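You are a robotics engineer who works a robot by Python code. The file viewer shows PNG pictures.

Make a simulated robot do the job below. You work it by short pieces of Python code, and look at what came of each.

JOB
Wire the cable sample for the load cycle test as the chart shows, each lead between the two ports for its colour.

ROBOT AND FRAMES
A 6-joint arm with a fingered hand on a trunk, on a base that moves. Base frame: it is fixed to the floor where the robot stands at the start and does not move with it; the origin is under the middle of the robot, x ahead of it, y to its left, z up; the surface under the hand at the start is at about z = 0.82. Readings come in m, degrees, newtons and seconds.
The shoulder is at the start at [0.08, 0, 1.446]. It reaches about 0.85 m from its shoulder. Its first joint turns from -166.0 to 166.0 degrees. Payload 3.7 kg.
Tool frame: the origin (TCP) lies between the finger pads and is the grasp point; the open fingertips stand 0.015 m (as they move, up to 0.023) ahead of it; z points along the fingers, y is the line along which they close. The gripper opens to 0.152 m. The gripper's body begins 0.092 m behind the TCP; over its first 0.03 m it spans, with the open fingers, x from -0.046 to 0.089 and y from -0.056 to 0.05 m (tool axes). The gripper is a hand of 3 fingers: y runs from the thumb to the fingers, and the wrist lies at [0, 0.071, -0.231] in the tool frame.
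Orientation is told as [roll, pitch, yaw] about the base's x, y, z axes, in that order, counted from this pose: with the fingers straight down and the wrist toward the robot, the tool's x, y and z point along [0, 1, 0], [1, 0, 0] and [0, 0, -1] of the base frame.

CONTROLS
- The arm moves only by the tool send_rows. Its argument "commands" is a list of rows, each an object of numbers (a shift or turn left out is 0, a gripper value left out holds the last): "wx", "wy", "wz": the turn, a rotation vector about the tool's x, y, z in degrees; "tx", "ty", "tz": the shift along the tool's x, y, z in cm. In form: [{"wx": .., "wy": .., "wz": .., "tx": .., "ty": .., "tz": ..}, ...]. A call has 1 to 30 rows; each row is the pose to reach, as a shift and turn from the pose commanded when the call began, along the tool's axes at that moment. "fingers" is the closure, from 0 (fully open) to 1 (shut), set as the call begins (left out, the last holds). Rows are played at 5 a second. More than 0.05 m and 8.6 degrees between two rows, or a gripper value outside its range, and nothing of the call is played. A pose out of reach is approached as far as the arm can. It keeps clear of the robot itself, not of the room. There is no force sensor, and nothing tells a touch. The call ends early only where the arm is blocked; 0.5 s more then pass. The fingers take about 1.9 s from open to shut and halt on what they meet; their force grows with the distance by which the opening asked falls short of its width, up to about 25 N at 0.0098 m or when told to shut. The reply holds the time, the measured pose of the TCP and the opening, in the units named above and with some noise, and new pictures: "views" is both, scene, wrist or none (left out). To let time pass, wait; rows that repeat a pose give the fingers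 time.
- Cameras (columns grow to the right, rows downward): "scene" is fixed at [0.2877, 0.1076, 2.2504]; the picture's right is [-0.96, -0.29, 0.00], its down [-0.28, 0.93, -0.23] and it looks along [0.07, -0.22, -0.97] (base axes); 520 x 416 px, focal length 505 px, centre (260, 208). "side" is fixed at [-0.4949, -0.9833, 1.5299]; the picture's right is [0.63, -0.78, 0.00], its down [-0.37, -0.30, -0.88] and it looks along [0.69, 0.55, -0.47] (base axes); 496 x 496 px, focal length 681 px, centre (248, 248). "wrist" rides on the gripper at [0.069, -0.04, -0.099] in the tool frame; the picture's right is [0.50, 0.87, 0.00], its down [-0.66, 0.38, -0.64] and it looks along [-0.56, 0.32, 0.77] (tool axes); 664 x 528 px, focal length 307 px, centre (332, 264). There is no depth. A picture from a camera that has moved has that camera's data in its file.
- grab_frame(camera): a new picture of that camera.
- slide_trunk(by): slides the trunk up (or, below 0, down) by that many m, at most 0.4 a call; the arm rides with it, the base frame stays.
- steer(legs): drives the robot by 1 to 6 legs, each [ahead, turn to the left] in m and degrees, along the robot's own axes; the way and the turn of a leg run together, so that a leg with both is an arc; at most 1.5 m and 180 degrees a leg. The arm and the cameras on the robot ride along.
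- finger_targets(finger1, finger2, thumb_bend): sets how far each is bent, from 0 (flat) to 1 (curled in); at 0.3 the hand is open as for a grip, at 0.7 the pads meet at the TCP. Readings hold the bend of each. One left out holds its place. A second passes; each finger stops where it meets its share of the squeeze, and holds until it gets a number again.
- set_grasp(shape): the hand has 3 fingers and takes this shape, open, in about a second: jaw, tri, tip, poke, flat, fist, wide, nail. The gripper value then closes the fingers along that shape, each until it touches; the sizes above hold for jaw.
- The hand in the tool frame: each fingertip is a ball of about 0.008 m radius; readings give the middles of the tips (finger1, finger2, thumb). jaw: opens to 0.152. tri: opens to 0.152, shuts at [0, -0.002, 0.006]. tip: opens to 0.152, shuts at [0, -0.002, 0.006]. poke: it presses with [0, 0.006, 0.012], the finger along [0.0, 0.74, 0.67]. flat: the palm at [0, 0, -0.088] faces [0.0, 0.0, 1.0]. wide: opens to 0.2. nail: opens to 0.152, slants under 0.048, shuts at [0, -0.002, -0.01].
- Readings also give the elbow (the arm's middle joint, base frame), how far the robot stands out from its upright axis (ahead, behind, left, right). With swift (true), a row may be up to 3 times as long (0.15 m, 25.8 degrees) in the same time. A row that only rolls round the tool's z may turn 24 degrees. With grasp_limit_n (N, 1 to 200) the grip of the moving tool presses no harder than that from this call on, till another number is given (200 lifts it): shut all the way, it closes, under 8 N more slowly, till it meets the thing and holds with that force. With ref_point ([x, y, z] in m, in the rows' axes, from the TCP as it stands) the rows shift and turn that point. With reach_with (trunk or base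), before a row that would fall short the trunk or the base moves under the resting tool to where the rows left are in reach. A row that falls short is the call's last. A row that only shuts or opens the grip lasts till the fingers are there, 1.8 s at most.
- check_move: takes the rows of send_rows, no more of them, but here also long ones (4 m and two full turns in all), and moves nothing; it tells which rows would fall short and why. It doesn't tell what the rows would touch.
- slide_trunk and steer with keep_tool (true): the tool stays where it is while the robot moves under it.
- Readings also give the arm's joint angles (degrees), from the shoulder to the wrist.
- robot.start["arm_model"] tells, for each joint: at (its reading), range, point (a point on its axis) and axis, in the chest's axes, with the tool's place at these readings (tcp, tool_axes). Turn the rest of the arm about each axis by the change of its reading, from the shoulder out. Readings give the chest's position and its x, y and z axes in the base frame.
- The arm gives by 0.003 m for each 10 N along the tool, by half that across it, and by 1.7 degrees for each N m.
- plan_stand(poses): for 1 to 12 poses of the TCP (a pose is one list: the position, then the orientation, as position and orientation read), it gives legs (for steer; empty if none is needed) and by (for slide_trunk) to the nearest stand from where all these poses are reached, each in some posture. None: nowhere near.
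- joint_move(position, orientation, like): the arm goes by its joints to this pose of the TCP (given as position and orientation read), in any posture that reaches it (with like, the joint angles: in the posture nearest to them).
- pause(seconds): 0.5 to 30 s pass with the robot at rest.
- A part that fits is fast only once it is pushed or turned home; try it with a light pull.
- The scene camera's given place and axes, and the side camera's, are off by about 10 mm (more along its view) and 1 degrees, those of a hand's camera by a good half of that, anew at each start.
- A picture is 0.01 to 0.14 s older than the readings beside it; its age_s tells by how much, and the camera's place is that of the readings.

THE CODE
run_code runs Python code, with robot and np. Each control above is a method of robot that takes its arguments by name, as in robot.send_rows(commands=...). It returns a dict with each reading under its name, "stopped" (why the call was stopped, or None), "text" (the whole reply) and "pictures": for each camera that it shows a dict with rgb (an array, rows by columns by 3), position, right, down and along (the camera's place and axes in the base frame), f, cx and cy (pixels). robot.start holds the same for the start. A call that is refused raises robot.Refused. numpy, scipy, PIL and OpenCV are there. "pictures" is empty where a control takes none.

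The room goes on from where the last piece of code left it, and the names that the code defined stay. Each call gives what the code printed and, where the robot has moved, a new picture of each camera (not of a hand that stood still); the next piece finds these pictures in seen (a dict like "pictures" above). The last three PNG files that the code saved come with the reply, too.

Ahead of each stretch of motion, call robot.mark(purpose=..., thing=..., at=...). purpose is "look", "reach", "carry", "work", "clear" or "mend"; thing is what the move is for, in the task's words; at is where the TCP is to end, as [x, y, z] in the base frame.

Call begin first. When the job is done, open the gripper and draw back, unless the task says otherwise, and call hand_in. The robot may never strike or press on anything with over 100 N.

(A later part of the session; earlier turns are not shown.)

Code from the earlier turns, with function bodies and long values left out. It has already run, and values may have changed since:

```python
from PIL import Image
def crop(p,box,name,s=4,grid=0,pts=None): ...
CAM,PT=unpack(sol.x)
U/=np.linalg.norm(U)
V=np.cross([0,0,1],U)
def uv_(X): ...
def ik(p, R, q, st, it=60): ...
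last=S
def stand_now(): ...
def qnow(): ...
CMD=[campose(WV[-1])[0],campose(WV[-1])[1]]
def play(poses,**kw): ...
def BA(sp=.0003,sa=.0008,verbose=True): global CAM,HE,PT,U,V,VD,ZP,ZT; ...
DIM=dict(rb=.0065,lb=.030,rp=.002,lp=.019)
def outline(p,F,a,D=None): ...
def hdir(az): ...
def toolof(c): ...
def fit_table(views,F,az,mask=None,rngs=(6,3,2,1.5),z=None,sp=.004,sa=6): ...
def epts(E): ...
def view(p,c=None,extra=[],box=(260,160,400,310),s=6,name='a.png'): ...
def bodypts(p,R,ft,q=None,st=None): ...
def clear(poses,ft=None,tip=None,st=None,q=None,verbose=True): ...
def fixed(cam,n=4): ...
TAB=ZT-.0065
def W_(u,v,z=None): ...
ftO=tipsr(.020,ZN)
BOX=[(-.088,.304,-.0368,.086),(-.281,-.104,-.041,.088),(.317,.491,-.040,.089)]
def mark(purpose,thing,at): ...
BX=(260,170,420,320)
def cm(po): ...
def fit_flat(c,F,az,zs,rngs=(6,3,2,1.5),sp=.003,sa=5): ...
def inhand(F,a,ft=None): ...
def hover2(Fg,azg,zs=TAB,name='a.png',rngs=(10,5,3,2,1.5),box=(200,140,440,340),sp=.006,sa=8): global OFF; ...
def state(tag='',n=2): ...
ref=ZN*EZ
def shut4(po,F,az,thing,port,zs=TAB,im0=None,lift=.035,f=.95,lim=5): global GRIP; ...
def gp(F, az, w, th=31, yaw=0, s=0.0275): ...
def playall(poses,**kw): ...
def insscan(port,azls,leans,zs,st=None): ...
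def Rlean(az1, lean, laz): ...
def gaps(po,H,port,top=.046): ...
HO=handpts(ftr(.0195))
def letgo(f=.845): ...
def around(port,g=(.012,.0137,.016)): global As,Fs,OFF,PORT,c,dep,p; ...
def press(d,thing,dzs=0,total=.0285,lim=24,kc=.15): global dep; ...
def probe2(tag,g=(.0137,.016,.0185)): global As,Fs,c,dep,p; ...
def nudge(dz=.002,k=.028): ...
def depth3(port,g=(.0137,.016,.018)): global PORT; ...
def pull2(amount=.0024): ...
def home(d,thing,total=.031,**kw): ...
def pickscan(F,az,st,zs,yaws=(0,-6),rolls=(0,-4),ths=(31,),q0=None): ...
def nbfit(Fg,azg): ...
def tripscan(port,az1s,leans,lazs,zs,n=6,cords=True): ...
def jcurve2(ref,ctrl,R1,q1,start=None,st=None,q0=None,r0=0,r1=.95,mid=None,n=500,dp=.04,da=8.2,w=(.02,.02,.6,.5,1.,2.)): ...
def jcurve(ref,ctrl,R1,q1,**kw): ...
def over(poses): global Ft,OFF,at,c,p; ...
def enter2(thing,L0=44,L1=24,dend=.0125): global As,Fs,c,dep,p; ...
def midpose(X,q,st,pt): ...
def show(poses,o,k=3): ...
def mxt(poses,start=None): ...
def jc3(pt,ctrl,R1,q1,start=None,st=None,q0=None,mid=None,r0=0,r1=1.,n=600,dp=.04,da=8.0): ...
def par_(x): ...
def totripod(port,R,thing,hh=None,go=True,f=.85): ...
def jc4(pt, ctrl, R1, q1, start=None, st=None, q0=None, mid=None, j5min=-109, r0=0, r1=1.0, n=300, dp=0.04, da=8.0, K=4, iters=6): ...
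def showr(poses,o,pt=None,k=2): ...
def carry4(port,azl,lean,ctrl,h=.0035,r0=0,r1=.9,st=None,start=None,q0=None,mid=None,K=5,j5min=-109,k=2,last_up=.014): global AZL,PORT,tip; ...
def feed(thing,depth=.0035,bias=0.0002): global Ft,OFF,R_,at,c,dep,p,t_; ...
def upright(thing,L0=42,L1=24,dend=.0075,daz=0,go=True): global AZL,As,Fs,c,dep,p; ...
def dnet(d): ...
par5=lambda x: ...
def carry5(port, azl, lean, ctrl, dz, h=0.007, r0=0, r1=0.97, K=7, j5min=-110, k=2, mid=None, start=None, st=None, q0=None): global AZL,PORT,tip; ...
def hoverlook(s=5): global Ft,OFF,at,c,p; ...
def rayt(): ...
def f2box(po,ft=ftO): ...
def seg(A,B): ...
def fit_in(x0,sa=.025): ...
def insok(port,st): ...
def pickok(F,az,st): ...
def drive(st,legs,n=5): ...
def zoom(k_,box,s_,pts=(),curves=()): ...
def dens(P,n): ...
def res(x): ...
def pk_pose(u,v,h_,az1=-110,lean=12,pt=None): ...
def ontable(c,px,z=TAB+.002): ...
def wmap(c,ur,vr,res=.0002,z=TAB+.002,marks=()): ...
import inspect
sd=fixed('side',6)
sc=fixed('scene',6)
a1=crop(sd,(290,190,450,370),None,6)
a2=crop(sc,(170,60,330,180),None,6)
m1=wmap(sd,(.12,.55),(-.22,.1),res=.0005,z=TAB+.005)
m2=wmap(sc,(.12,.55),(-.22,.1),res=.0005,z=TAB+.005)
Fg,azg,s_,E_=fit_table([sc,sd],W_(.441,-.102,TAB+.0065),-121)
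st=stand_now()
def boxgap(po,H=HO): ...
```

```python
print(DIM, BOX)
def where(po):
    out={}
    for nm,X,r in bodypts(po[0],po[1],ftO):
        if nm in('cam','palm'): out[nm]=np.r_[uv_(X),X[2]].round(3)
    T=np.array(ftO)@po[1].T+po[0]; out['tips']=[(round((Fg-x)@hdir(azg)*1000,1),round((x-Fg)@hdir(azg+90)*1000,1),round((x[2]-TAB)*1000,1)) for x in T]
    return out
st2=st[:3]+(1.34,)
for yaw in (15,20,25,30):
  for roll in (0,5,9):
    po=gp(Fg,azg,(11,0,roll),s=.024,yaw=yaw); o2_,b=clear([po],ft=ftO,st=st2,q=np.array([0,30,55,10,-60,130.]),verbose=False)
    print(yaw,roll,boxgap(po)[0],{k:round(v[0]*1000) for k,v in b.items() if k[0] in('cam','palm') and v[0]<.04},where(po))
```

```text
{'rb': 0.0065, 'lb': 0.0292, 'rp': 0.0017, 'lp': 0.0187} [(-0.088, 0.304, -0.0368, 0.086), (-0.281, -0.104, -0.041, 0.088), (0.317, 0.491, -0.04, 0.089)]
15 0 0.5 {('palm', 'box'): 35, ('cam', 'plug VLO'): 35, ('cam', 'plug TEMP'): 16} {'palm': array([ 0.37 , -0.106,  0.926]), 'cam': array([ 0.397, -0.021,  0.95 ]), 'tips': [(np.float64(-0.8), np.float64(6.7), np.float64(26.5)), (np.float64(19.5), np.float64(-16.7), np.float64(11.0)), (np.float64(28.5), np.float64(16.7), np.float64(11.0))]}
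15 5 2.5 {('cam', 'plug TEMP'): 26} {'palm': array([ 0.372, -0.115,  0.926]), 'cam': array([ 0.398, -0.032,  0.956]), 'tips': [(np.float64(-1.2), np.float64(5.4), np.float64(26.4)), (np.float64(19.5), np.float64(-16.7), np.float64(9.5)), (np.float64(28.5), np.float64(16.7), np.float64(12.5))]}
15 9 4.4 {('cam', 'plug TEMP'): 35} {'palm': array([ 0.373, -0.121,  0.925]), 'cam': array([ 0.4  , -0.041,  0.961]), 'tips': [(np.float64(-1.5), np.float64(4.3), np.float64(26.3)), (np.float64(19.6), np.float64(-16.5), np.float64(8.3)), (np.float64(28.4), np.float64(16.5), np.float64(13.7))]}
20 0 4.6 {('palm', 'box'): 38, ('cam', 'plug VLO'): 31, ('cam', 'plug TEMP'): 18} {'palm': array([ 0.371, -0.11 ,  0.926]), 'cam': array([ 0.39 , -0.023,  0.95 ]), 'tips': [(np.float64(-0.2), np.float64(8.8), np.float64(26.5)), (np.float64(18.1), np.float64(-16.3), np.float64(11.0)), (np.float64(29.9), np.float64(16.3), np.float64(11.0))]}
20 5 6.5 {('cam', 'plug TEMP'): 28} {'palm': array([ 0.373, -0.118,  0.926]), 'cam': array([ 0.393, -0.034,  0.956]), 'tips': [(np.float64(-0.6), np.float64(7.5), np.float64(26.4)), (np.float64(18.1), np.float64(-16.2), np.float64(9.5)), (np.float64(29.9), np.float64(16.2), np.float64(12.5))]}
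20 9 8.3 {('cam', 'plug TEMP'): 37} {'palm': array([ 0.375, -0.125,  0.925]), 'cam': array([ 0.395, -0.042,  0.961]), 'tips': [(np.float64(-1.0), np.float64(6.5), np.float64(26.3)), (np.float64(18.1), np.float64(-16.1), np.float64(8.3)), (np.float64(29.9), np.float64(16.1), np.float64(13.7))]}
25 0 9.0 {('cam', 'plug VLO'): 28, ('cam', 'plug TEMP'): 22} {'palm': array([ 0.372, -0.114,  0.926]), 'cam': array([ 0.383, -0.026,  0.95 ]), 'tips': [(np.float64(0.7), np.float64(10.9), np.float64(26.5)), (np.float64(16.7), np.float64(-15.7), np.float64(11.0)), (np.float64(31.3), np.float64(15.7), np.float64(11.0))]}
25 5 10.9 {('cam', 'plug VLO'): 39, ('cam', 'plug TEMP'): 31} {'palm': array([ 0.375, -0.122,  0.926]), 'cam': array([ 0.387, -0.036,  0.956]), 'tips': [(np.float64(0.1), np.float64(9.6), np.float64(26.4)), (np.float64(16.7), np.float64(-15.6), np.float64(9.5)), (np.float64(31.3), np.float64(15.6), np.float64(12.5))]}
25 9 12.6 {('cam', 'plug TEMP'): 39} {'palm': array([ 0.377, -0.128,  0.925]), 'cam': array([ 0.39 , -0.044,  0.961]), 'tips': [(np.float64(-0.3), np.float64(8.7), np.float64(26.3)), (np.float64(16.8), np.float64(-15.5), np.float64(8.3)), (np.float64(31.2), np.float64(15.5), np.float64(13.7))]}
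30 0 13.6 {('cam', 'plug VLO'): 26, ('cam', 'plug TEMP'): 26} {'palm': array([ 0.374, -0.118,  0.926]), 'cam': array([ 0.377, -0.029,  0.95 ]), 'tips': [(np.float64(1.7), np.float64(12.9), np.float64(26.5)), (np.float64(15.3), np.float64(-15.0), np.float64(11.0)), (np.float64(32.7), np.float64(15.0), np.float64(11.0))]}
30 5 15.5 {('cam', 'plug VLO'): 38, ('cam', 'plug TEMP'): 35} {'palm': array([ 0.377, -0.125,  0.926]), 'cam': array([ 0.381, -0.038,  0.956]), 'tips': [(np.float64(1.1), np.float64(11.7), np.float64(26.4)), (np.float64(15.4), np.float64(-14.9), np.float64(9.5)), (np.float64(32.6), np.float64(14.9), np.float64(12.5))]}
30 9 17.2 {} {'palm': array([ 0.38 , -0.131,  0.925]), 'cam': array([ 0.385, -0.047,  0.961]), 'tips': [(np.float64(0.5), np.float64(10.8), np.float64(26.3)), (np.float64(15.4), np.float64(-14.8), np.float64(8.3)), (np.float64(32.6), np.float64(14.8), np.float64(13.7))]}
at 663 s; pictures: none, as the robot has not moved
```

```python
st=stand_now()
g=cm(gp(Fg,azg,(31,-1,7,0),s=.022,yaw=22))
t0=CMD[0]+CMD[1]@ref; t1=g[0]+g[1]@ref
q1=ik(*g,np.array([-6,15,90,10,-75,115.]),st)[0]; print(q1,qnow())
print(uv_(t0),t0[2],uv_(t1),t1[2])
ctrl=[t0+[0,0,.04],t0+[0,0,.08]-V*.008+U*.006,W_(.27,.01,1.005),W_(.36,-.08,.99),W_(.412,-.118,.92),t1+[0,0,.022]-V*.006,t1]
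poses=jc4(ref,ctrl,g[1],q1,r0=.2,r1=.92,K=9,iters=12,j5min=-110)
o,b=clear(poses,ft=ftO); print(mxt(poses)); showr(poses,o,k=1)
print({k:(round(v[0]*1000),v[1]) for k,v in b.items() if v[0]<.05})
for P in poses[-7:]: print(where(P)['cam'])
```

```text
[ -0.1907  12.4375 101.9022  11.7775 -74.4125 114.3424] [-16.   52.8  43.6  17.9 -58.4 156.3]
[0.2113 0.0587] 0.8979913210004856 [ 0.4259 -0.0996] 0.8539373664882208
rows 12 ik err 0.0 margin 11.9 at 1 maxdq 12.0 | [('f3', 'plug TAP1', 5, 0), ('f2', 'plug TAP1', 7, 0), ('f1', 'plug TAP1', 8, 0), ('f3', 'box', 11, 11), ('f2', 'table', 13, 11), ('f2', 'plug TAP2', 18, 0), ('f3', 'table', 20, 11)]
(np.float64(5.71), np.float64(0.039))
[0.212 0.058] 0.918 [-16.  52.  50.  17. -63. 158.] tilt 3.0
[0.216 0.053] 0.955 [-16.  52.  58.  16. -71. 160.] tilt 3.0
[0.235 0.037] 0.984 [-15.  49.  70.  16. -80. 159.] tilt 2.0
[0.263 0.014] 0.996 [-13.  45.  82.  14. -87. 155.] tilt 6.0
[ 0.291 -0.012] 0.998 [-11.  40.  92.  14. -92. 151.] tilt 9.0
[ 0.319 -0.039] 0.995 [ -9.  36. 100.  14. -96. 146.] tilt 13.0
[ 0.346 -0.064] 0.985 [ -6.  31. 107.  15. -98. 141.] tilt 16.0
[ 0.371 -0.087] 0.968 [ -4.  26. 112.  15. -98. 135.] tilt 19.0
[ 0.394 -0.103] 0.942 [ -2.  20. 114.  14. -94. 128.] tilt 23.0
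[ 0.413 -0.109] 0.909 [ -0.  15. 112.  13. -87. 121.] tilt 28.0
[ 0.424 -0.104] 0.872 [ -0.  13. 106.  12. -78. 115.] tilt 32.0
[ 0.426 -0.1  ] 0.854 [ -0.  12. 102.  12. -74. 114.] tilt 32.0
{('f1', 'table'): (34, 11), ('f1', 'box'): (30, 0), ('f1', 'plug TAP2'): (45, 0), ('f1', 'plug PROBE'): (40, 0), ('f1', 'plug TAP1'): (8, 0), ('f2', 'table'): (13, 11), ('f2', 'box'): (31, 0), ('f2', 'plug TAP2'): (18, 0), ('f2', 'plug A4'): (36, 0), ('f2', 'plug B4'): (29, 0), ('f2', 'plug TAP1'): (7, 0), ('f3', 'table'): (20, 11), ('f3', 'box'): (11, 11), ('f3', 'chart'): (29, 0), ('f3', 'plug VLO'): (47, 11), ('f3', 'plug A4'): (40, 0), ('f3', 'plug TAP1'): (5, 0), ('cam', 'chart'): (49, 0), ('cam', 'plug TEMP'): (48, 11)}
[0.34  0.03  1.114]
[0.358 0.003 1.107]
[ 0.374 -0.021  1.091]
[ 0.386 -0.04   1.066]
[ 0.392 -0.049  1.032]
[ 0.392 -0.046  0.995]
[ 0.394 -0.041  0.976]
at 663 s; pictures: none, as the robot has not moved
```

```python
thing='orange lead, second plug'
mark('reach',thing,poses[-1][0]); r=playall(poses)
F,az,p,c=hover2(Fg,azg,rngs=(14,10,5,3,2,1.5))
```

```text
hover err [ 1.6 -0.1  1.8] [-0.05  0.11 -0.27] h [45.5 27.5 31.6] r [21.  20.  19.6] z [-9.7 -9.9 -9.5] 0
plug [ 0.3976 -0.5745  0.8268] [ 0.4385 -0.0998] -120.6 n 52 good 50 moved [ 1.8 -0.5  0. ]
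at 666 s; pictures: scene, wrist, side, a.png
```

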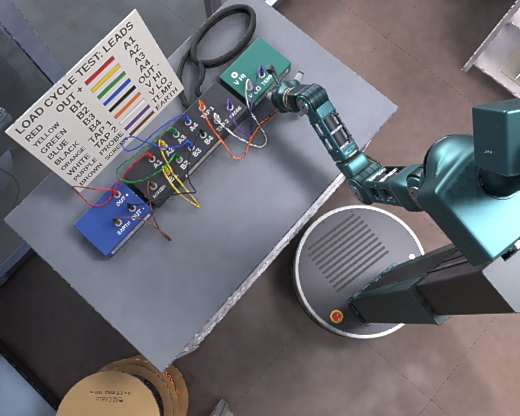

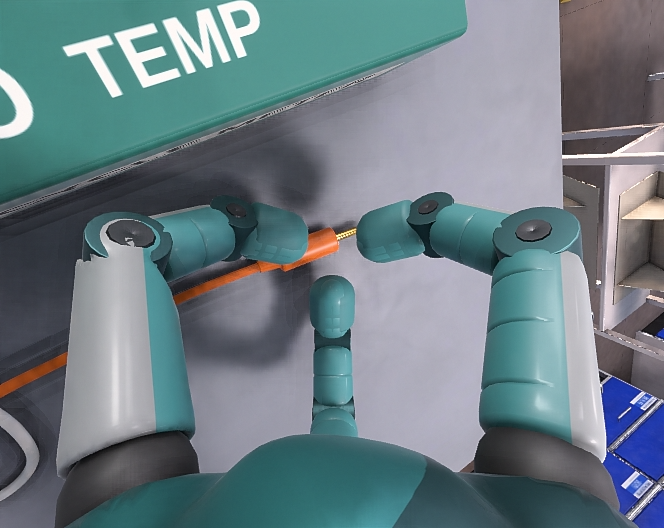

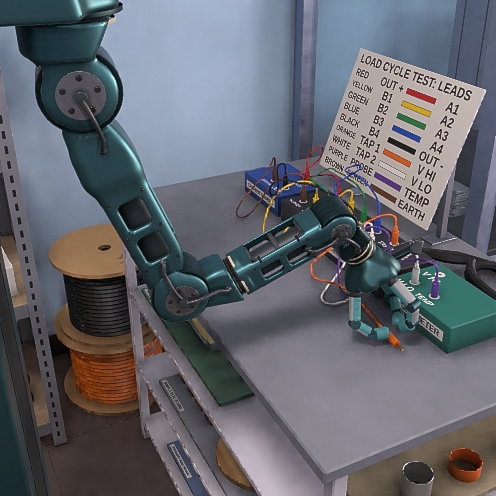

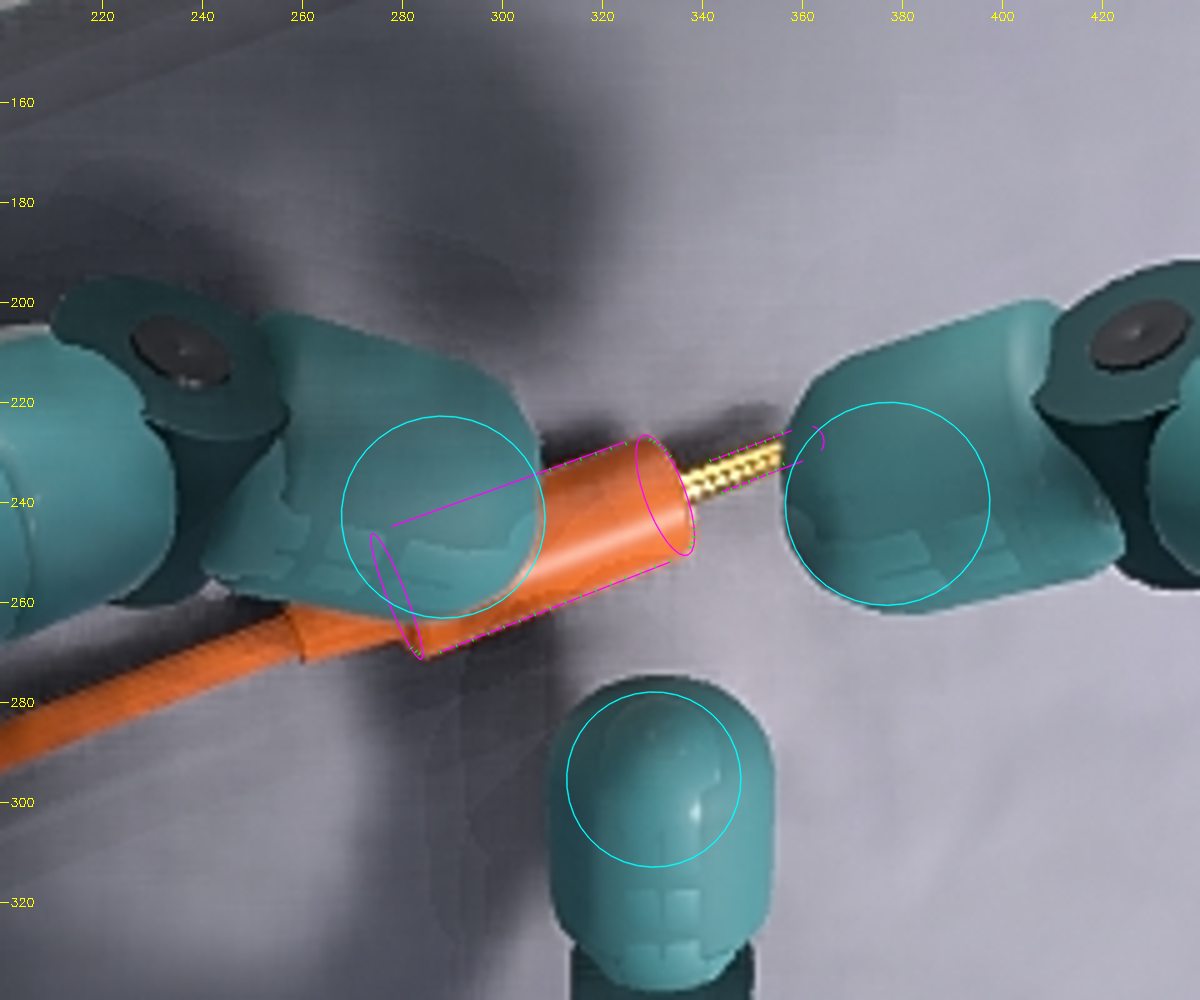

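```python
print(last['elbow'],uv_(np.array(last['elbow'])))
seq=[((21,-1,6),22,.022),((14,-1,5),22,.022),((11,-2,4),22,.022),((10.7,-8,3),21,.023),((10.6,-14,2),18,.024),((10.5,-19,1.5),15,.025)]
real=[gp(F,az,w,s=s_,yaw=y) for w,y,s_ in seq]
Fg,azg=F,az
for po in real: print(boxgap(po)[0],where(po))
poses=[cm(po) for po in real]; o,b=clear(poses); print(mxt(poses),{k:(round(v[0]*1000),v[1]) for k,v in b.items() if v[0]<.07 and k[0] in('arm','cam','palm')})
```

```text
[0.1247, -0.3234, 0.9764] [ 0.3213 -0.4516]
7.2 {'palm': array([ 0.376, -0.12 ,  0.936]), 'cam': array([ 0.394, -0.035,  0.968]), 'tips': [(np.float64(-2.8), np.float64(7.2), np.float64(36.4)), (np.float64(15.2), np.float64(-16.9), np.float64(19.2)), (np.float64(28.1), np.float64(15.0), np.float64(22.8))]}
6.7 {'palm': array([ 0.376, -0.118,  0.929]), 'cam': array([ 0.393, -0.033,  0.959]), 'tips': [(np.float64(-2.7), np.float64(7.5), np.float64(29.4)), (np.float64(15.2), np.float64(-16.9), np.float64(12.5)), (np.float64(28.1), np.float64(15.1), np.float64(15.5))]}
7.3 {'palm': array([ 0.375, -0.118,  0.926]), 'cam': array([ 0.393, -0.032,  0.955]), 'tips': [(np.float64(-3.0), np.float64(6.8), np.float64(26.4)), (np.float64(14.8), np.float64(-17.9), np.float64(9.8)), (np.float64(27.7), np.float64(14.2), np.float64(12.2))]}
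11.7 {'palm': array([ 0.375, -0.121,  0.926]), 'cam': array([ 0.394, -0.035,  0.954]), 'tips': [(np.float64(-4.2), np.float64(1.0), np.float64(26.1)), (np.float64(13.9), np.float64(-23.6), np.float64(9.8)), (np.float64(26.3), np.float64(8.7), np.float64(11.6))]}
14.7 {'palm': array([ 0.374, -0.123,  0.926]), 'cam': array([ 0.397, -0.038,  0.952]), 'tips': [(np.float64(-4.9), np.float64(-5.9), np.float64(26.0)), (np.float64(14.3), np.float64(-29.8), np.float64(10.0)), (np.float64(25.0), np.float64(3.1), np.float64(11.2))]}
17.1 {'palm': array([ 0.372, -0.125,  0.925]), 'cam': array([ 0.4  , -0.041,  0.951]), 'tips': [(np.float64(-4.9), np.float64(-12.1), np.float64(25.9)), (np.float64(15.6), np.float64(-35.1), np.float64(10.0)), (np.float64(24.6), np.float64(-1.6), np.float64(11.0))]}
rows 6 ik err 0.0 margin 39.8 at 5 maxdq 3.7 | [('f2', 'table', -5, 2), ('f3', 'table', -3, 5), ('f3', 'box', 8, 1), ('f1', 'table', 15, 5), ('cam', 'plug TEMP', 26, 2), ('cam', 'plug VLO', 40, 2), ('f1', 'box', 41, 1)]
(np.float64(3.16), np.float64(0.009)) {('palm', 'table'): (55, 5), ('palm', 'box'): (45, 2), ('palm', 'plug VLO'): (68, 2), ('palm', 'plug TEMP'): (69, 2), ('cam', 'box'): (52, 5), ('cam', 'plug VLO'): (40, 2), ('cam', 'plug TEMP'): (26, 2)}
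at 666 s; pictures: none, as the robot has not moved
```

```python
mark('reach',thing,poses[-1][0]); r=play(poses)
p0,c0=state('down',2)
best=None
for da in (0,8,16,24):
    Fq=F+hdir(az-90)*(.0156-.0246*np.sin(np.radians(da)))
    F_,a_,E=fit_flat(c0,Fq,az+da,TAB,rngs=(12,8,5,3,2,1.5),sp=.005); print(da,uv_(F_),round(a_,1),len(E[0]))
    if best is None or len(E[0])>len(best[2][0]): best=(F_,a_,E)
F2,az2,E=best; a,R=toolof(c0); print(inhand(R.T@(F2-a),R.T@hdir(az2)))
im0=view(p0,extra=outline(c0,F2,hdir(az2))+epts(E),box=BX,s=6,name='a.png')
```

```text
down err [0.4 0.4 2.5] [ 0.23 -0.03  0.14] h [26.5  9.7 11. ] r [21.  19.8 19.6] z [-9.7 -9.  -9.5] 0
0 [ 0.4386 -0.113 ] -113.0 45
8 [ 0.4386 -0.113 ] -113.0 45
16 [ 0.4386 -0.113 ] -113.0 45
24 [ 0.4386 -0.113 ] -113.0 45
phi 59.4 yaw 7.5 s 21.3 d 4.1 lat -3.5
at 668 s; pictures: scene, wrist, side, a.png
```

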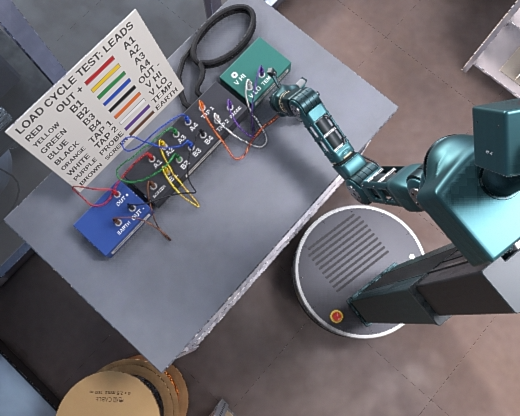

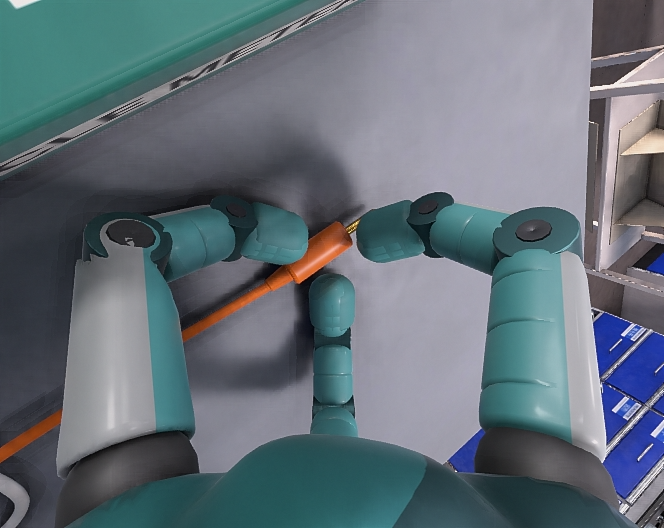

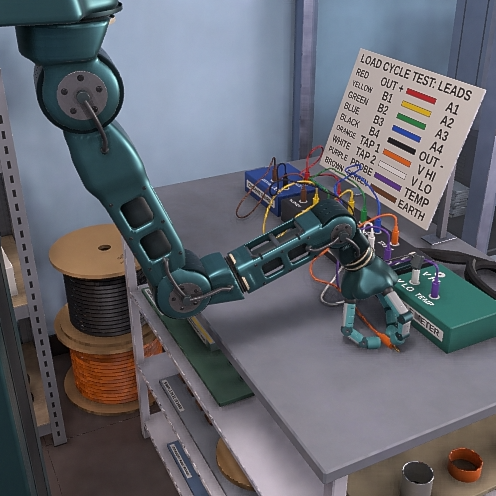

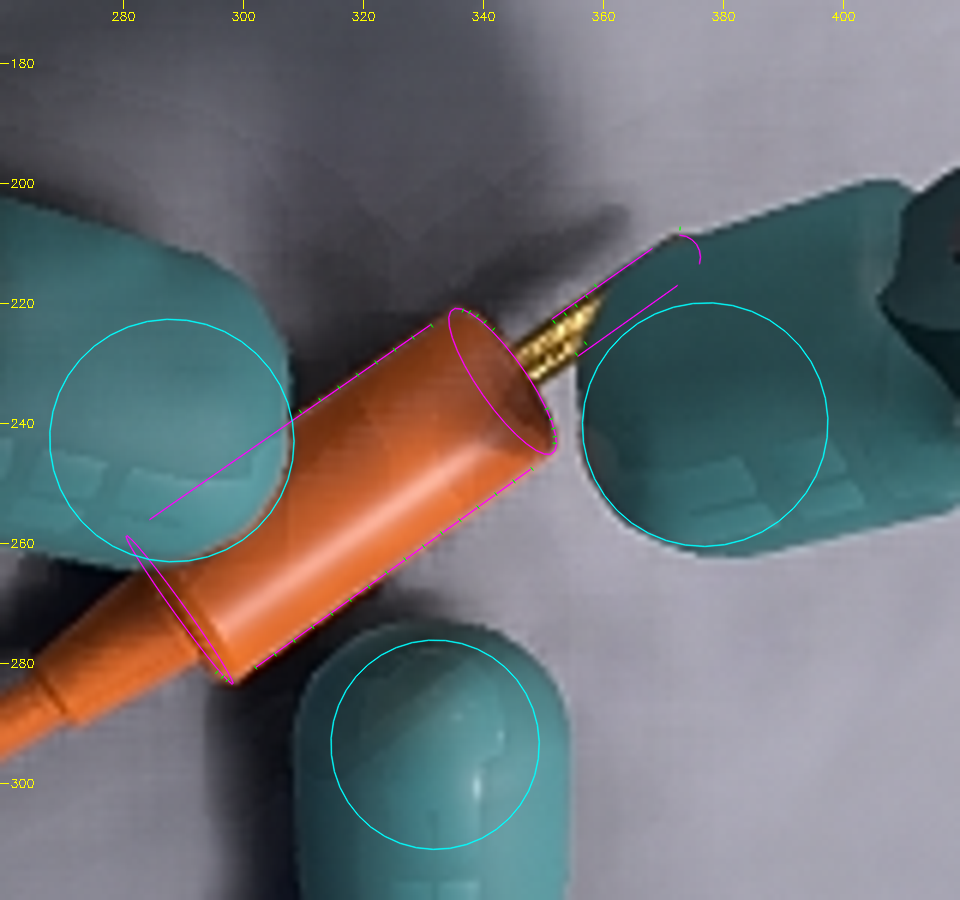

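```python
F,az=F2,az2
po=gp(F,az,(9.8,0,0),s=.0265); print(boxgap(po))
assert boxgap(po)[0]>4
im0=view(p0,extra=outline(c0,F,hdir(az))+epts(E),box=BX,s=4,name=None)
Ft,at=shut4(cm(po),F,az,thing,'VHI',im0=im0,lift=.03)
```

```text
(np.float64(9.1), (np.float64(0.375), np.float64(-0.061), np.float64(0.851), np.float64(0.012)))
shut err [1.4 0.8 2.1] [-0.09  0.01 -0.02] h [23.  11.6 11.6] r [12.5 14.1 14.3] z [-12.  -10.4 -10.2] 0
shut phi 58.9 yaw -0.1 s 23.7 d 5.3 lat -0.2
lift err [0.3 1.8 1.3] [-0.03 -0.1   0.09] h [51.2 40.8 40.8] r [11.6 14.1 14.3] z [-11.4 -10.4 -10.2] 0
hand F [10.  -0.7  7.6] tip [25.4 -1.  18.2] n 51 good 47
lift phi 55.5 yaw -0.9 s 24.0 d 5.2 lat -0.2
at 670 s; pictures: scene, wrist, side, a.png
```

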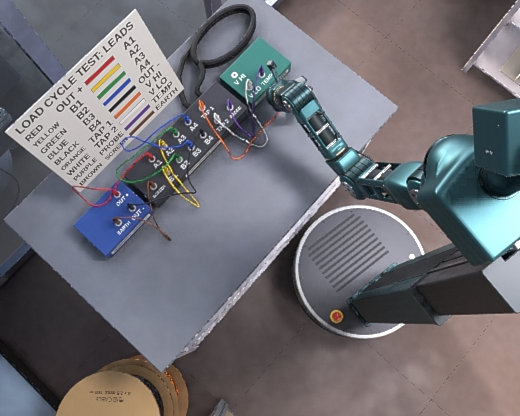

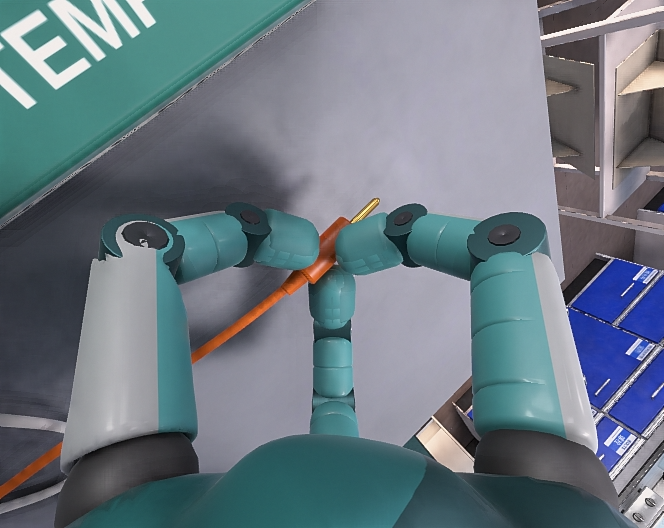

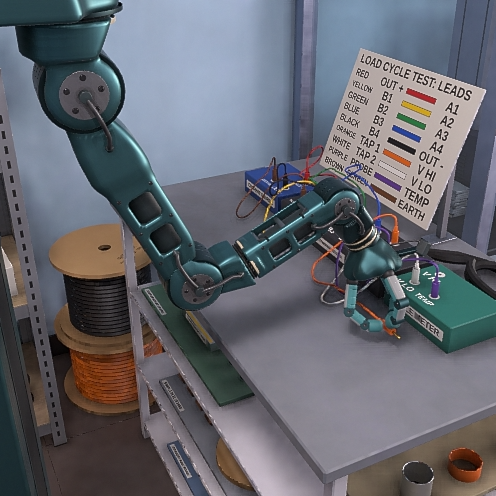

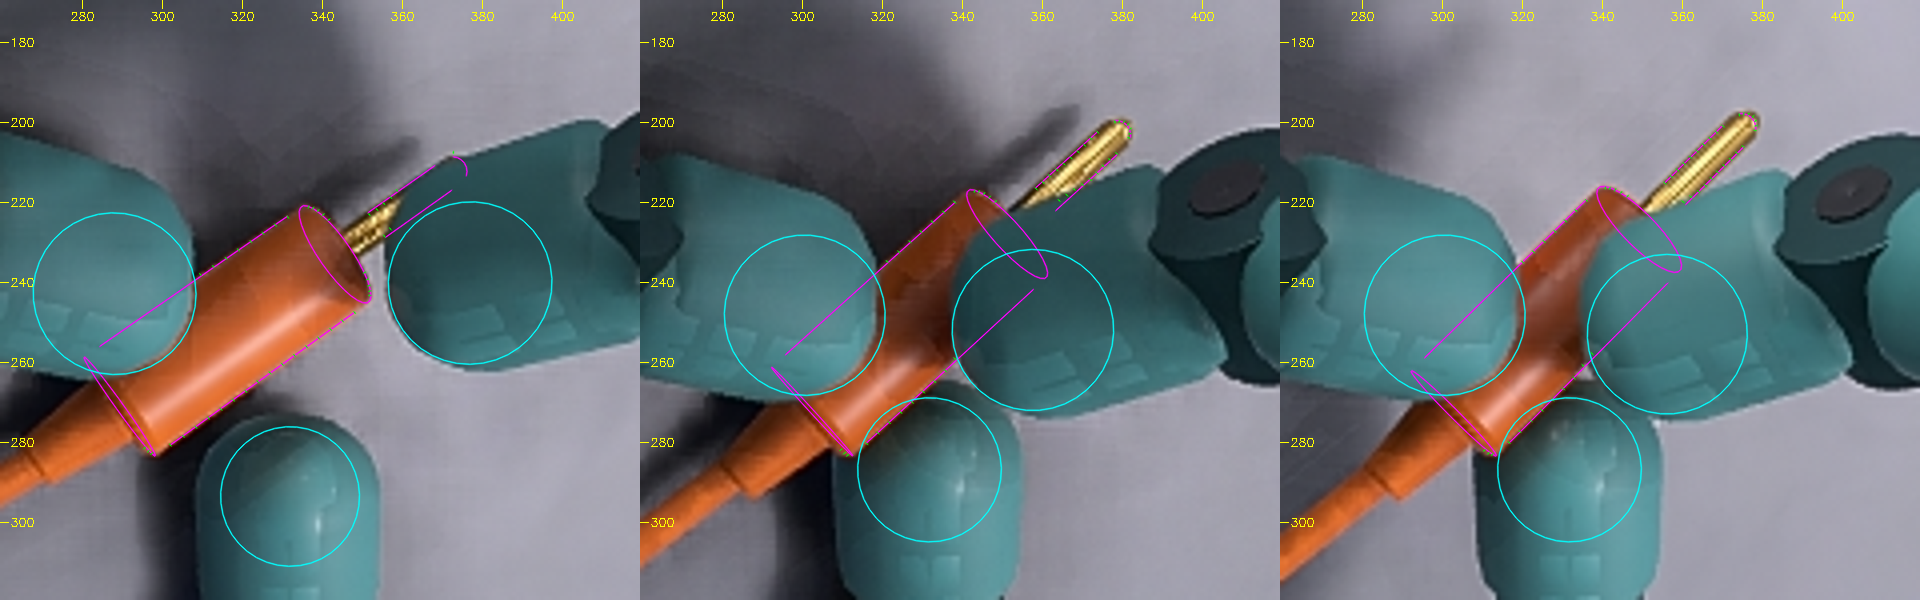

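```python
insscan('VHI',[-115,-120,-125,-130,-135,-140],[42,38],(1.22,1.26,1.30,1.34))
tripscan('VHI',[-150,-145,-140,-135,-130,-125,-120,-115,-110,-105],[0,3,6],[-100,-130,-160],(1.22,1.26,1.30,1.34),n=8,cords=False)
```

```text
1.22 42 -115: XX j3 22 j6 139 pl 8 f2 ch 125 | -120: ok j3 24 j6 147 pl 10 f2 ch 128 | -125: ok j3 41 j6 153 pl 12 f2 ch 130 | -130: ok j3 51 j6 160 pl 14 f2 ch 133 | -135: ok j3 59 j6 166 pl 15 f1 ch 136 | -140: ok j3 66 j6 172 pl 9 f1 ch 139
1.22 38 -115: XX j3 -8 j6 121 pl 8 f2 ch 122 | -120: ok j3 33 j6 147 pl 10 f2 ch 124 | -125: ok j3 45 j6 153 pl 12 f2 ch 126 | -130: ok j3 54 j6 160 pl 14 f2 ch 129 | -135: ok j3 61 j6 166 pl 15 f1 ch 132 | -140: ok j3 66 j6 172 pl 9 f1 ch 135
1.26 42 -115: XX j3 0 j6 129 pl 8 f2 ch 125 | -120: XX j3 22 j6 140 pl 10 f2 ch 128 | -125: ok j3 28 j6 148 pl 12 f2 ch 130 | -130: ok j3 43 j6 155 pl 14 f2 ch 133 | -135: ok j3 52 j6 161 pl 15 f1 ch 136 | -140: ok j3 59 j6 168 pl 9 f1 ch 139
1.26 38 -115: XX j3 0 j6 129 pl 8 f2 ch 122 | -120: XX j3 -10 j6 129 pl 10 f2 ch 124 | -125: ok j3 36 j6 148 pl 12 f2 ch 126 | -130: ok j3 46 j6 155 pl 14 f2 ch 129 | -135: ok j3 54 j6 161 pl 15 f1 ch 132 | -140: ok j3 61 j6 168 pl 9 f1 ch 135
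1.3 42 -115: XX j3 14 j6 123 pl 8 f2 ch 125 | -120: XX j3 12 j6 129 pl 10 f2 ch 128 | -125: XX j3 22 j6 140 pl 12 f2 ch 130 | -130: ok j3 28 j6 149 pl 14 f2 ch 133 | -135: ok j3 42 j6 156 pl 15 f1 ch 136 | -140: ok j3 51 j6 163 pl 9 f1 ch 139
1.3 38 -115: XX j3 15 j6 123 pl 8 f2 ch 122 | -120: XX j3 13 j6 129 pl 10 f2 ch 124 | -125: XX j3 20 j6 140 pl 12 f2 ch 126 | -130: ok j3 35 j6 149 pl 14 f2 ch 129 | -135: ok j3 45 j6 156 pl 15 f1 ch 132 | -140: ok j3 53 j6 163 pl 9 f1 ch 135
1.34 42 -115: XX j3 12 j6 119 pl 8 f2 ch 125 | -120: XX j3 14 j6 123 pl 10 f2 ch 128 | -125: XX j3 5 j6 123 pl 12 f2 ch 130 | -130: XX j3 22 j6 139 pl 14 f2 ch 133 | -135: ok j3 19 j6 148 pl 15 f1 ch 136 | -140: ok j3 38 j6 157 pl 9 f1 ch 139
1.34 38 -115: XX j3 11 j6 119 pl 8 f2 ch 122 | -120: XX j3 14 j6 123 pl 10 f2 ch 124 | -125: XX j3 13 j6 132 pl 12 f2 ch 126 | -130: XX j3 -6 j6 121 pl 14 f2 ch 129 | -135: ok j3 30 j6 148 pl 15 f1 ch 132 | -140: ok j3 41 j6 157 pl 9 f1 ch 135
VHI (1.22, 1.26, 1.3, 1.34)
   7.0 (-135, 0, 0, 24, 'TEMP', 241, 'A2', 116) [5, 6, 7, 8]
   7.0 (-130, 0, 0, 27, 'VLO', 246, 'A2', 111) [10, 11, 13, 10]
   7.0 (-125, 0, 0, 23, 'VLO', 250, 'A2', 106) [15, 16, 18, 7]
   7.0 (-120, 0, 0, 20, 'VLO', 255, 'A2', 102) [19, 21, 20, -1]
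   7.0 (-115, 0, 0, 16, 'VLO', 260, 'A2', 98) [24, 27, 17, -99]
   7.0 (-110, 0, 0, 11, 'VLO', 256, 'A2', 95) [28, 24, 13, -99]
   6.8 (-105, 0, 0, 7, 'VLO', 252, 'A2', 92) [27, 21, 7, -99]
   6.1 (-140, 3, -100, 19, 'TEMP', 240, 'A2', 123) [0, 0, 2, 3]
at 670 s; pictures: none, as the robot has not moved
```

```python
OFF=np.array([.0007,.001,.002]); st=stand_now()
tip=Ft+at*DIM['lp']; x0=CMD[0]+CMD[1]@tip; print(uv_(x0),x0[2])
ctrl=[x0+[0,0,.04]-V*.006,W_(.45,-.115,.945),W_(.425,-.065,.982),W_(.385,.02,.985),W_(.356,.066,.95),W_(.35,.064,.915)]
poses,o=carry4('VHI',-135,42,ctrl,r0=0.03,r1=.85,K=9,h=.005,k=1)
print({k:(round(v[0]*1000),v[1]) for k,v in clear([(P[0]+OFF,P[1]) for P in poses],tip=tip,verbose=False)[1].items() if v[0]<.04})
```

```text
[ 0.4578 -0.1131] 0.8520024180180872
rows 13 ik err 0.0 margin 10.8 at 3 maxdq 10.9 | [('tip', 'box', 3, 12), ('f1', 'box', 15, 12), ('f1', 'plug TEMP', 17, 12), ('f3', 'box', 25, 0), ('f2', 'plug VLO', 31, 12), ('palm', 'plug TEMP', 38, 12), ('f2', 'box', 38, 12)]
(np.float64(7.74), np.float64(0.039)) (17, 'f1', 'TEMP', 12)
[ 0.457 -0.115] 0.871 plug az -112.0 el -3.0 [ -6.  18. 103.  -3. -86. 133.]
[ 0.454 -0.116] 0.907 plug az -112.0 el -9.0 [ -3.  21. 108.   3. -95. 133.]
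[ 0.447 -0.106] 0.941 plug az -112.0 el -15.0 [  -0.   27.  110.   10. -102.  137.]
[ 0.435 -0.085] 0.965 plug az -112.0 el -23.0 [   2.   33.  106.   18. -104.  142.]
[ 0.42  -0.054] 0.978 plug az -112.0 el -30.0 [   3.   38.   99.   24. -101.  147.]
[ 0.403 -0.019] 0.982 plug az -113.0 el -37.0 [  3.  43.  90.  28. -95. 151.]
[0.386 0.015] 0.978 plug az -115.0 el -44.0 [  3.  47.  79.  33. -87. 153.]
[0.372 0.041] 0.967 plug az -117.0 el -52.0 [  4.  49.  69.  38. -79. 154.]
[0.361 0.057] 0.952 plug az -120.0 el -59.0 [  5.  50.  61.  43. -72. 154.]
[0.355 0.063] 0.937 plug az -124.0 el -66.0 [  6.  50.  56.  49. -66. 154.]
[0.352 0.064] 0.921 plug az -129.0 el -73.0 [  8.  48.  52.  56. -62. 152.]
[0.351 0.061] 0.898 plug az -136.0 el -76.0 [  9.  46.  49.  61. -58. 150.]
[0.351 0.06 ] 0.879 plug az -136.0 el -76.0 [  9.  47.  44.  64. -56. 145.]
{('f1', 'box'): (15, 12), ('f1', 'plug VLO'): (39, 12), ('f1', 'plug TEMP'): (17, 12), ('f2', 'box'): (38, 12), ('f2', 'plug VLO'): (31, 12), ('f3', 'box'): (25, 0), ('palm', 'plug TEMP'): (38, 12), ('tip', 'box'): (3, 12)}
at 670 s; pictures: none, as the robot has not moved
```

```python
thing='orange lead, second plug into V HI'
mark('carry',thing,poses[-1][0]); over(poses)
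```

```text
over err [0.5 0.6 1.9] [ 0.07  0.09 -0.17] h [ 93.2 103.  103.1] r [10.1 13.9 14.3] z [-11.8  -9.3 -10.2] 3
hand F [10.5 -2.   8.4] tip [26.1 -3.4 18.5] n 49 good 44
tip-hole mm [ 1.2 -2.2  4.2] axis [-0.15  -0.22  -0.964] [('PROBE', 23), ('VHI', 56), ('TEMP', 44)] [0.2 0.1 0.2]
phi 57.1 yaw -4.1 s 24.5 d 5.8 lat 0.0
at 673 s; pictures: scene, wrist, side, a.png
```

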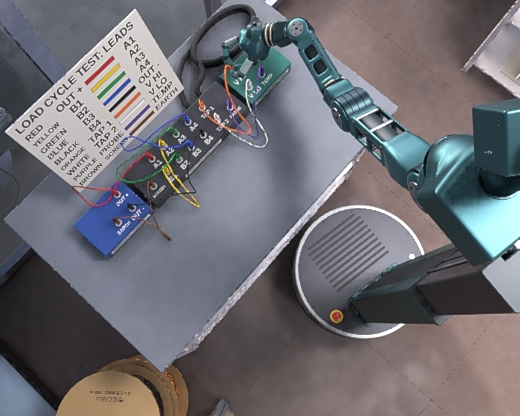

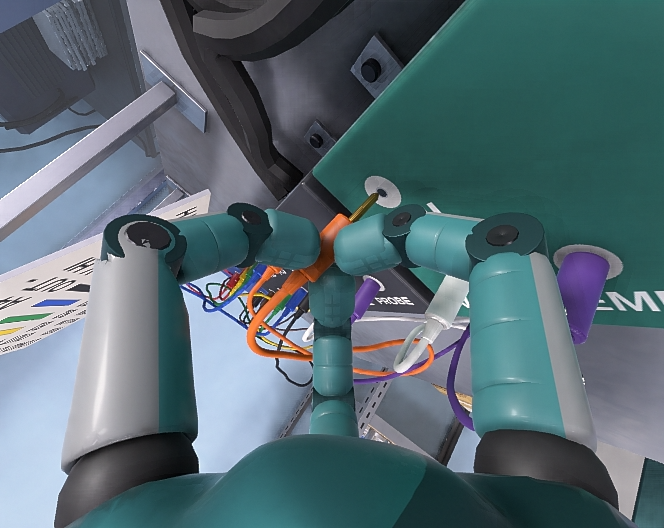

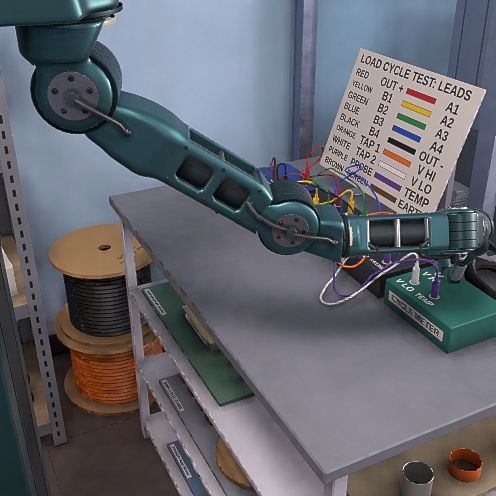

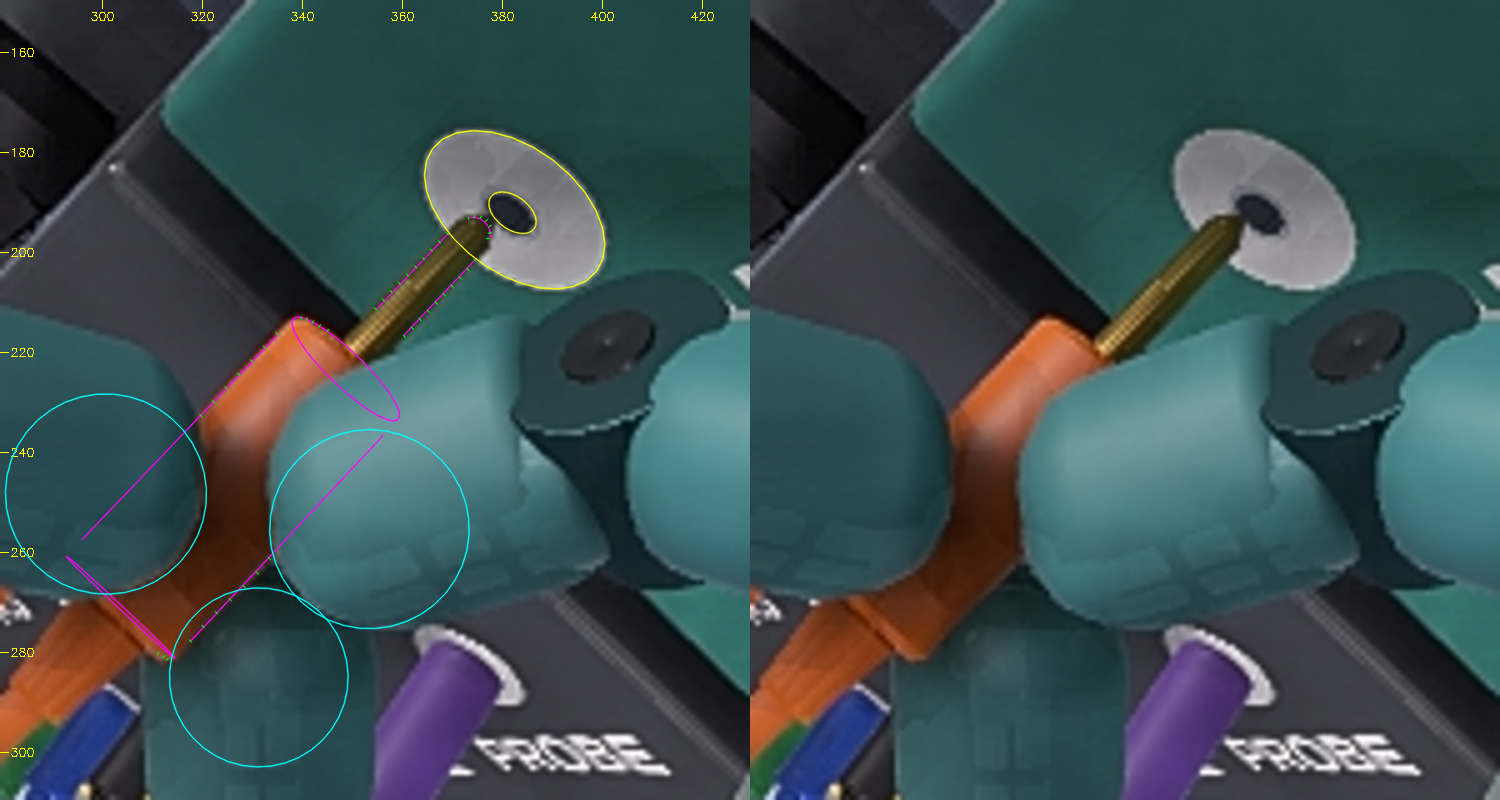

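```python
feed(thing)
```

```text
fed err [1.1 1.1 2.5] [-0.02  0.13 -0.14] h [86.1 95.9 96. ] r [10.1 13.9 14.3] z [-11.8  -9.3 -10.2] 4
expected tip [ 0.3  0.  -2.9]
depth 2.0 axis [-0.149 -0.17  -0.974] off [ 0.2 -0. ] 42
phi 54.9 yaw -2.0 s 23.9 d 3.4 lat -1.6 slid 0.7
at 674 s; pictures: scene, wrist, side, a.png
```

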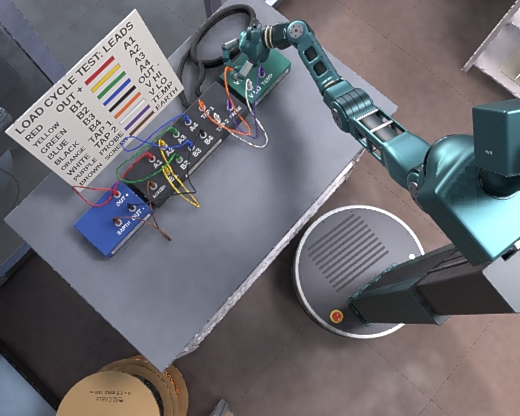

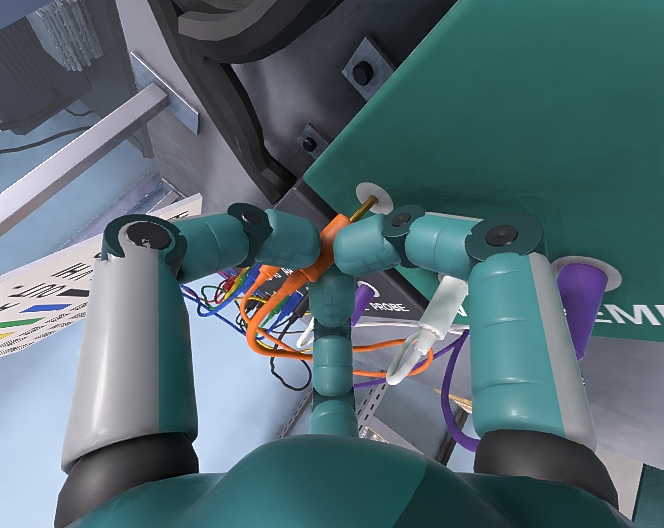

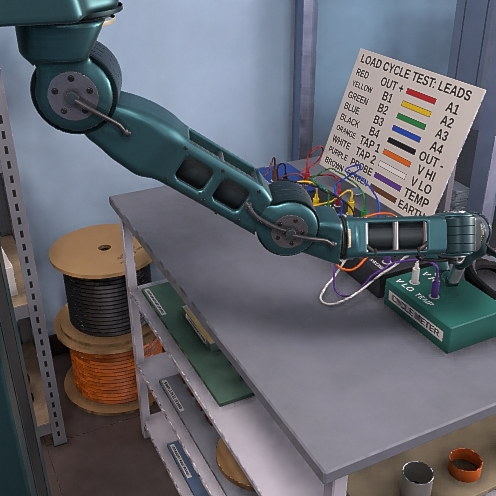

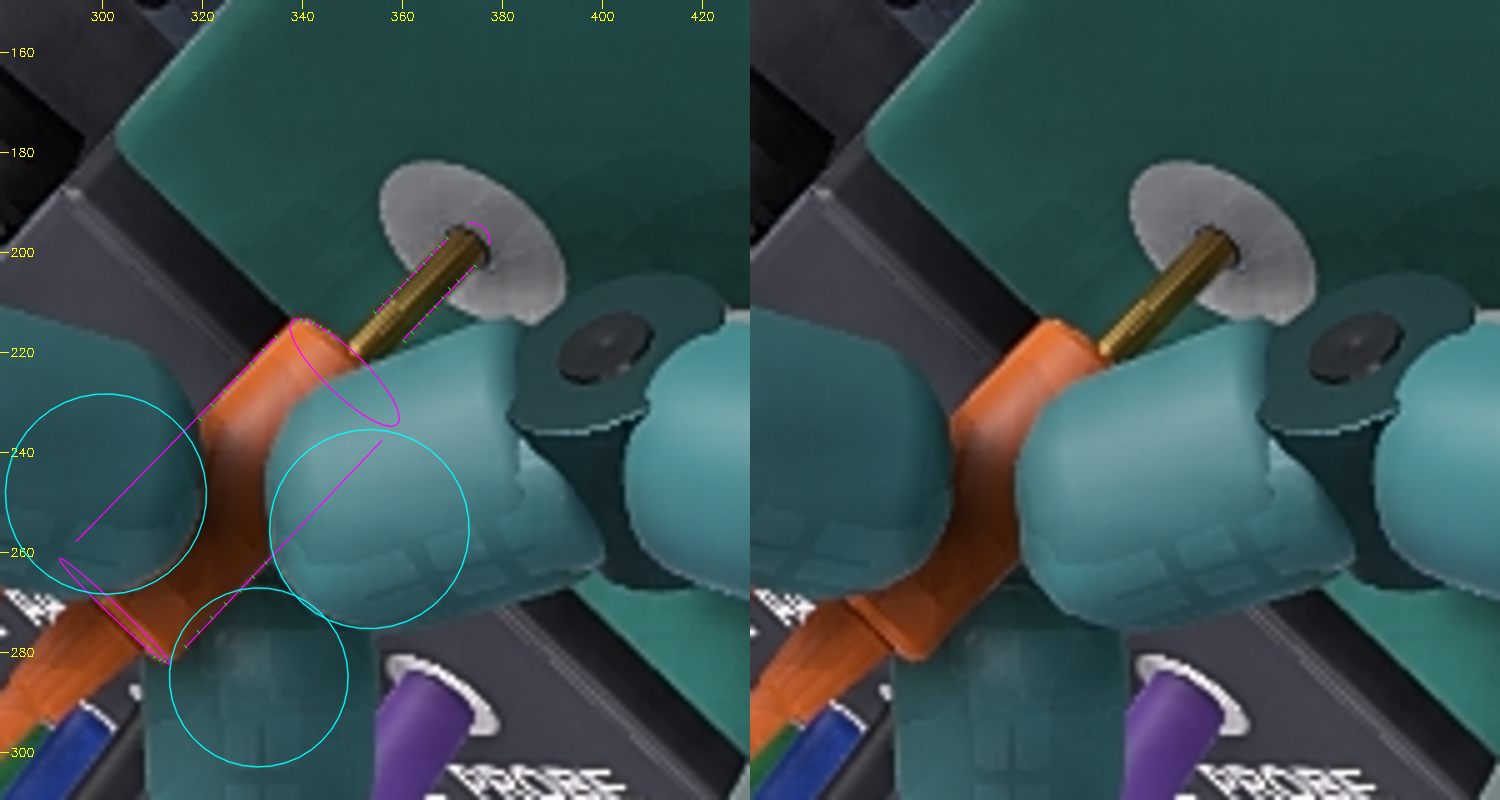

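```python
upright(thing,L0=42,daz=5)
for Rr in [(-127,0,0),(-127,3,-130),(-124,3,-130)]:
    print(Rr)
    try: totripod('VHI',Rlean(*Rr),thing,go=False)
    except AssertionError: print('fail')
```

```text
rows 6 ik err 0.0 margin 14.9 at 5 maxdq 5.8 | [('f1', 'box', 7, 0), ('f1', 'plug TEMP', 14, 2), ('f2', 'plug VLO', 21, 3), ('f3', 'box', 25, 5), ('f2', 'box', 26, 5), ('palm', 'plug TEMP', 30, 0), ('f1', 'plug VLO', 37, 0)]
(14, 'f1', 'TEMP', 0) (np.float64(4.18), np.float64(0.004)) [145. 146. 148. 151. 154. 157.]
in err [ 0.9  5.6 -1.9] [ 0.1  -2.24 -0.35] h [80.8 88.1 87.4] r [11.9 14.1 14.3] z [-11.4 -10.4 -10.2] 5
DEPTH 5.5 front,rear [(5.5, 10), (6.9, 1)] | phi 23.8 yaw -3.3 s 19.1 d 0.1 lat -4.4
tilt [ 2.5 -0. ]
(-127, 0, 0)
margin 15.4 j3 48.0 plugs [(16, 'TEMP'), (19, 'TEMP'), (23, 'TEMP'), (25, 'VLO'), (26, 'VLO'), (26, 'VLO')] chart 110 own [0.9 1.1 1.8 3.1 4.8 5.6]
(-127, 3, -130)
margin 15.4 j3 48.0 plugs [(16, 'TEMP'), (19, 'TEMP'), (24, 'VLO'), (25, 'VLO'), (26, 'VLO')] chart 112 own [0.9 1.2 2.4 4.4 5.5]
(-124, 3, -130)
margin 15.4 j3 47.0 plugs [(16, 'TEMP'), (19, 'TEMP'), (23, 'VLO'), (23, 'VLO'), (24, 'VLO'), (24, 'VLO')] chart 109 own [0.9 1.  1.7 3.  4.7 5.5]
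at 676 s; pictures: scene, wrist, side, a.png
```

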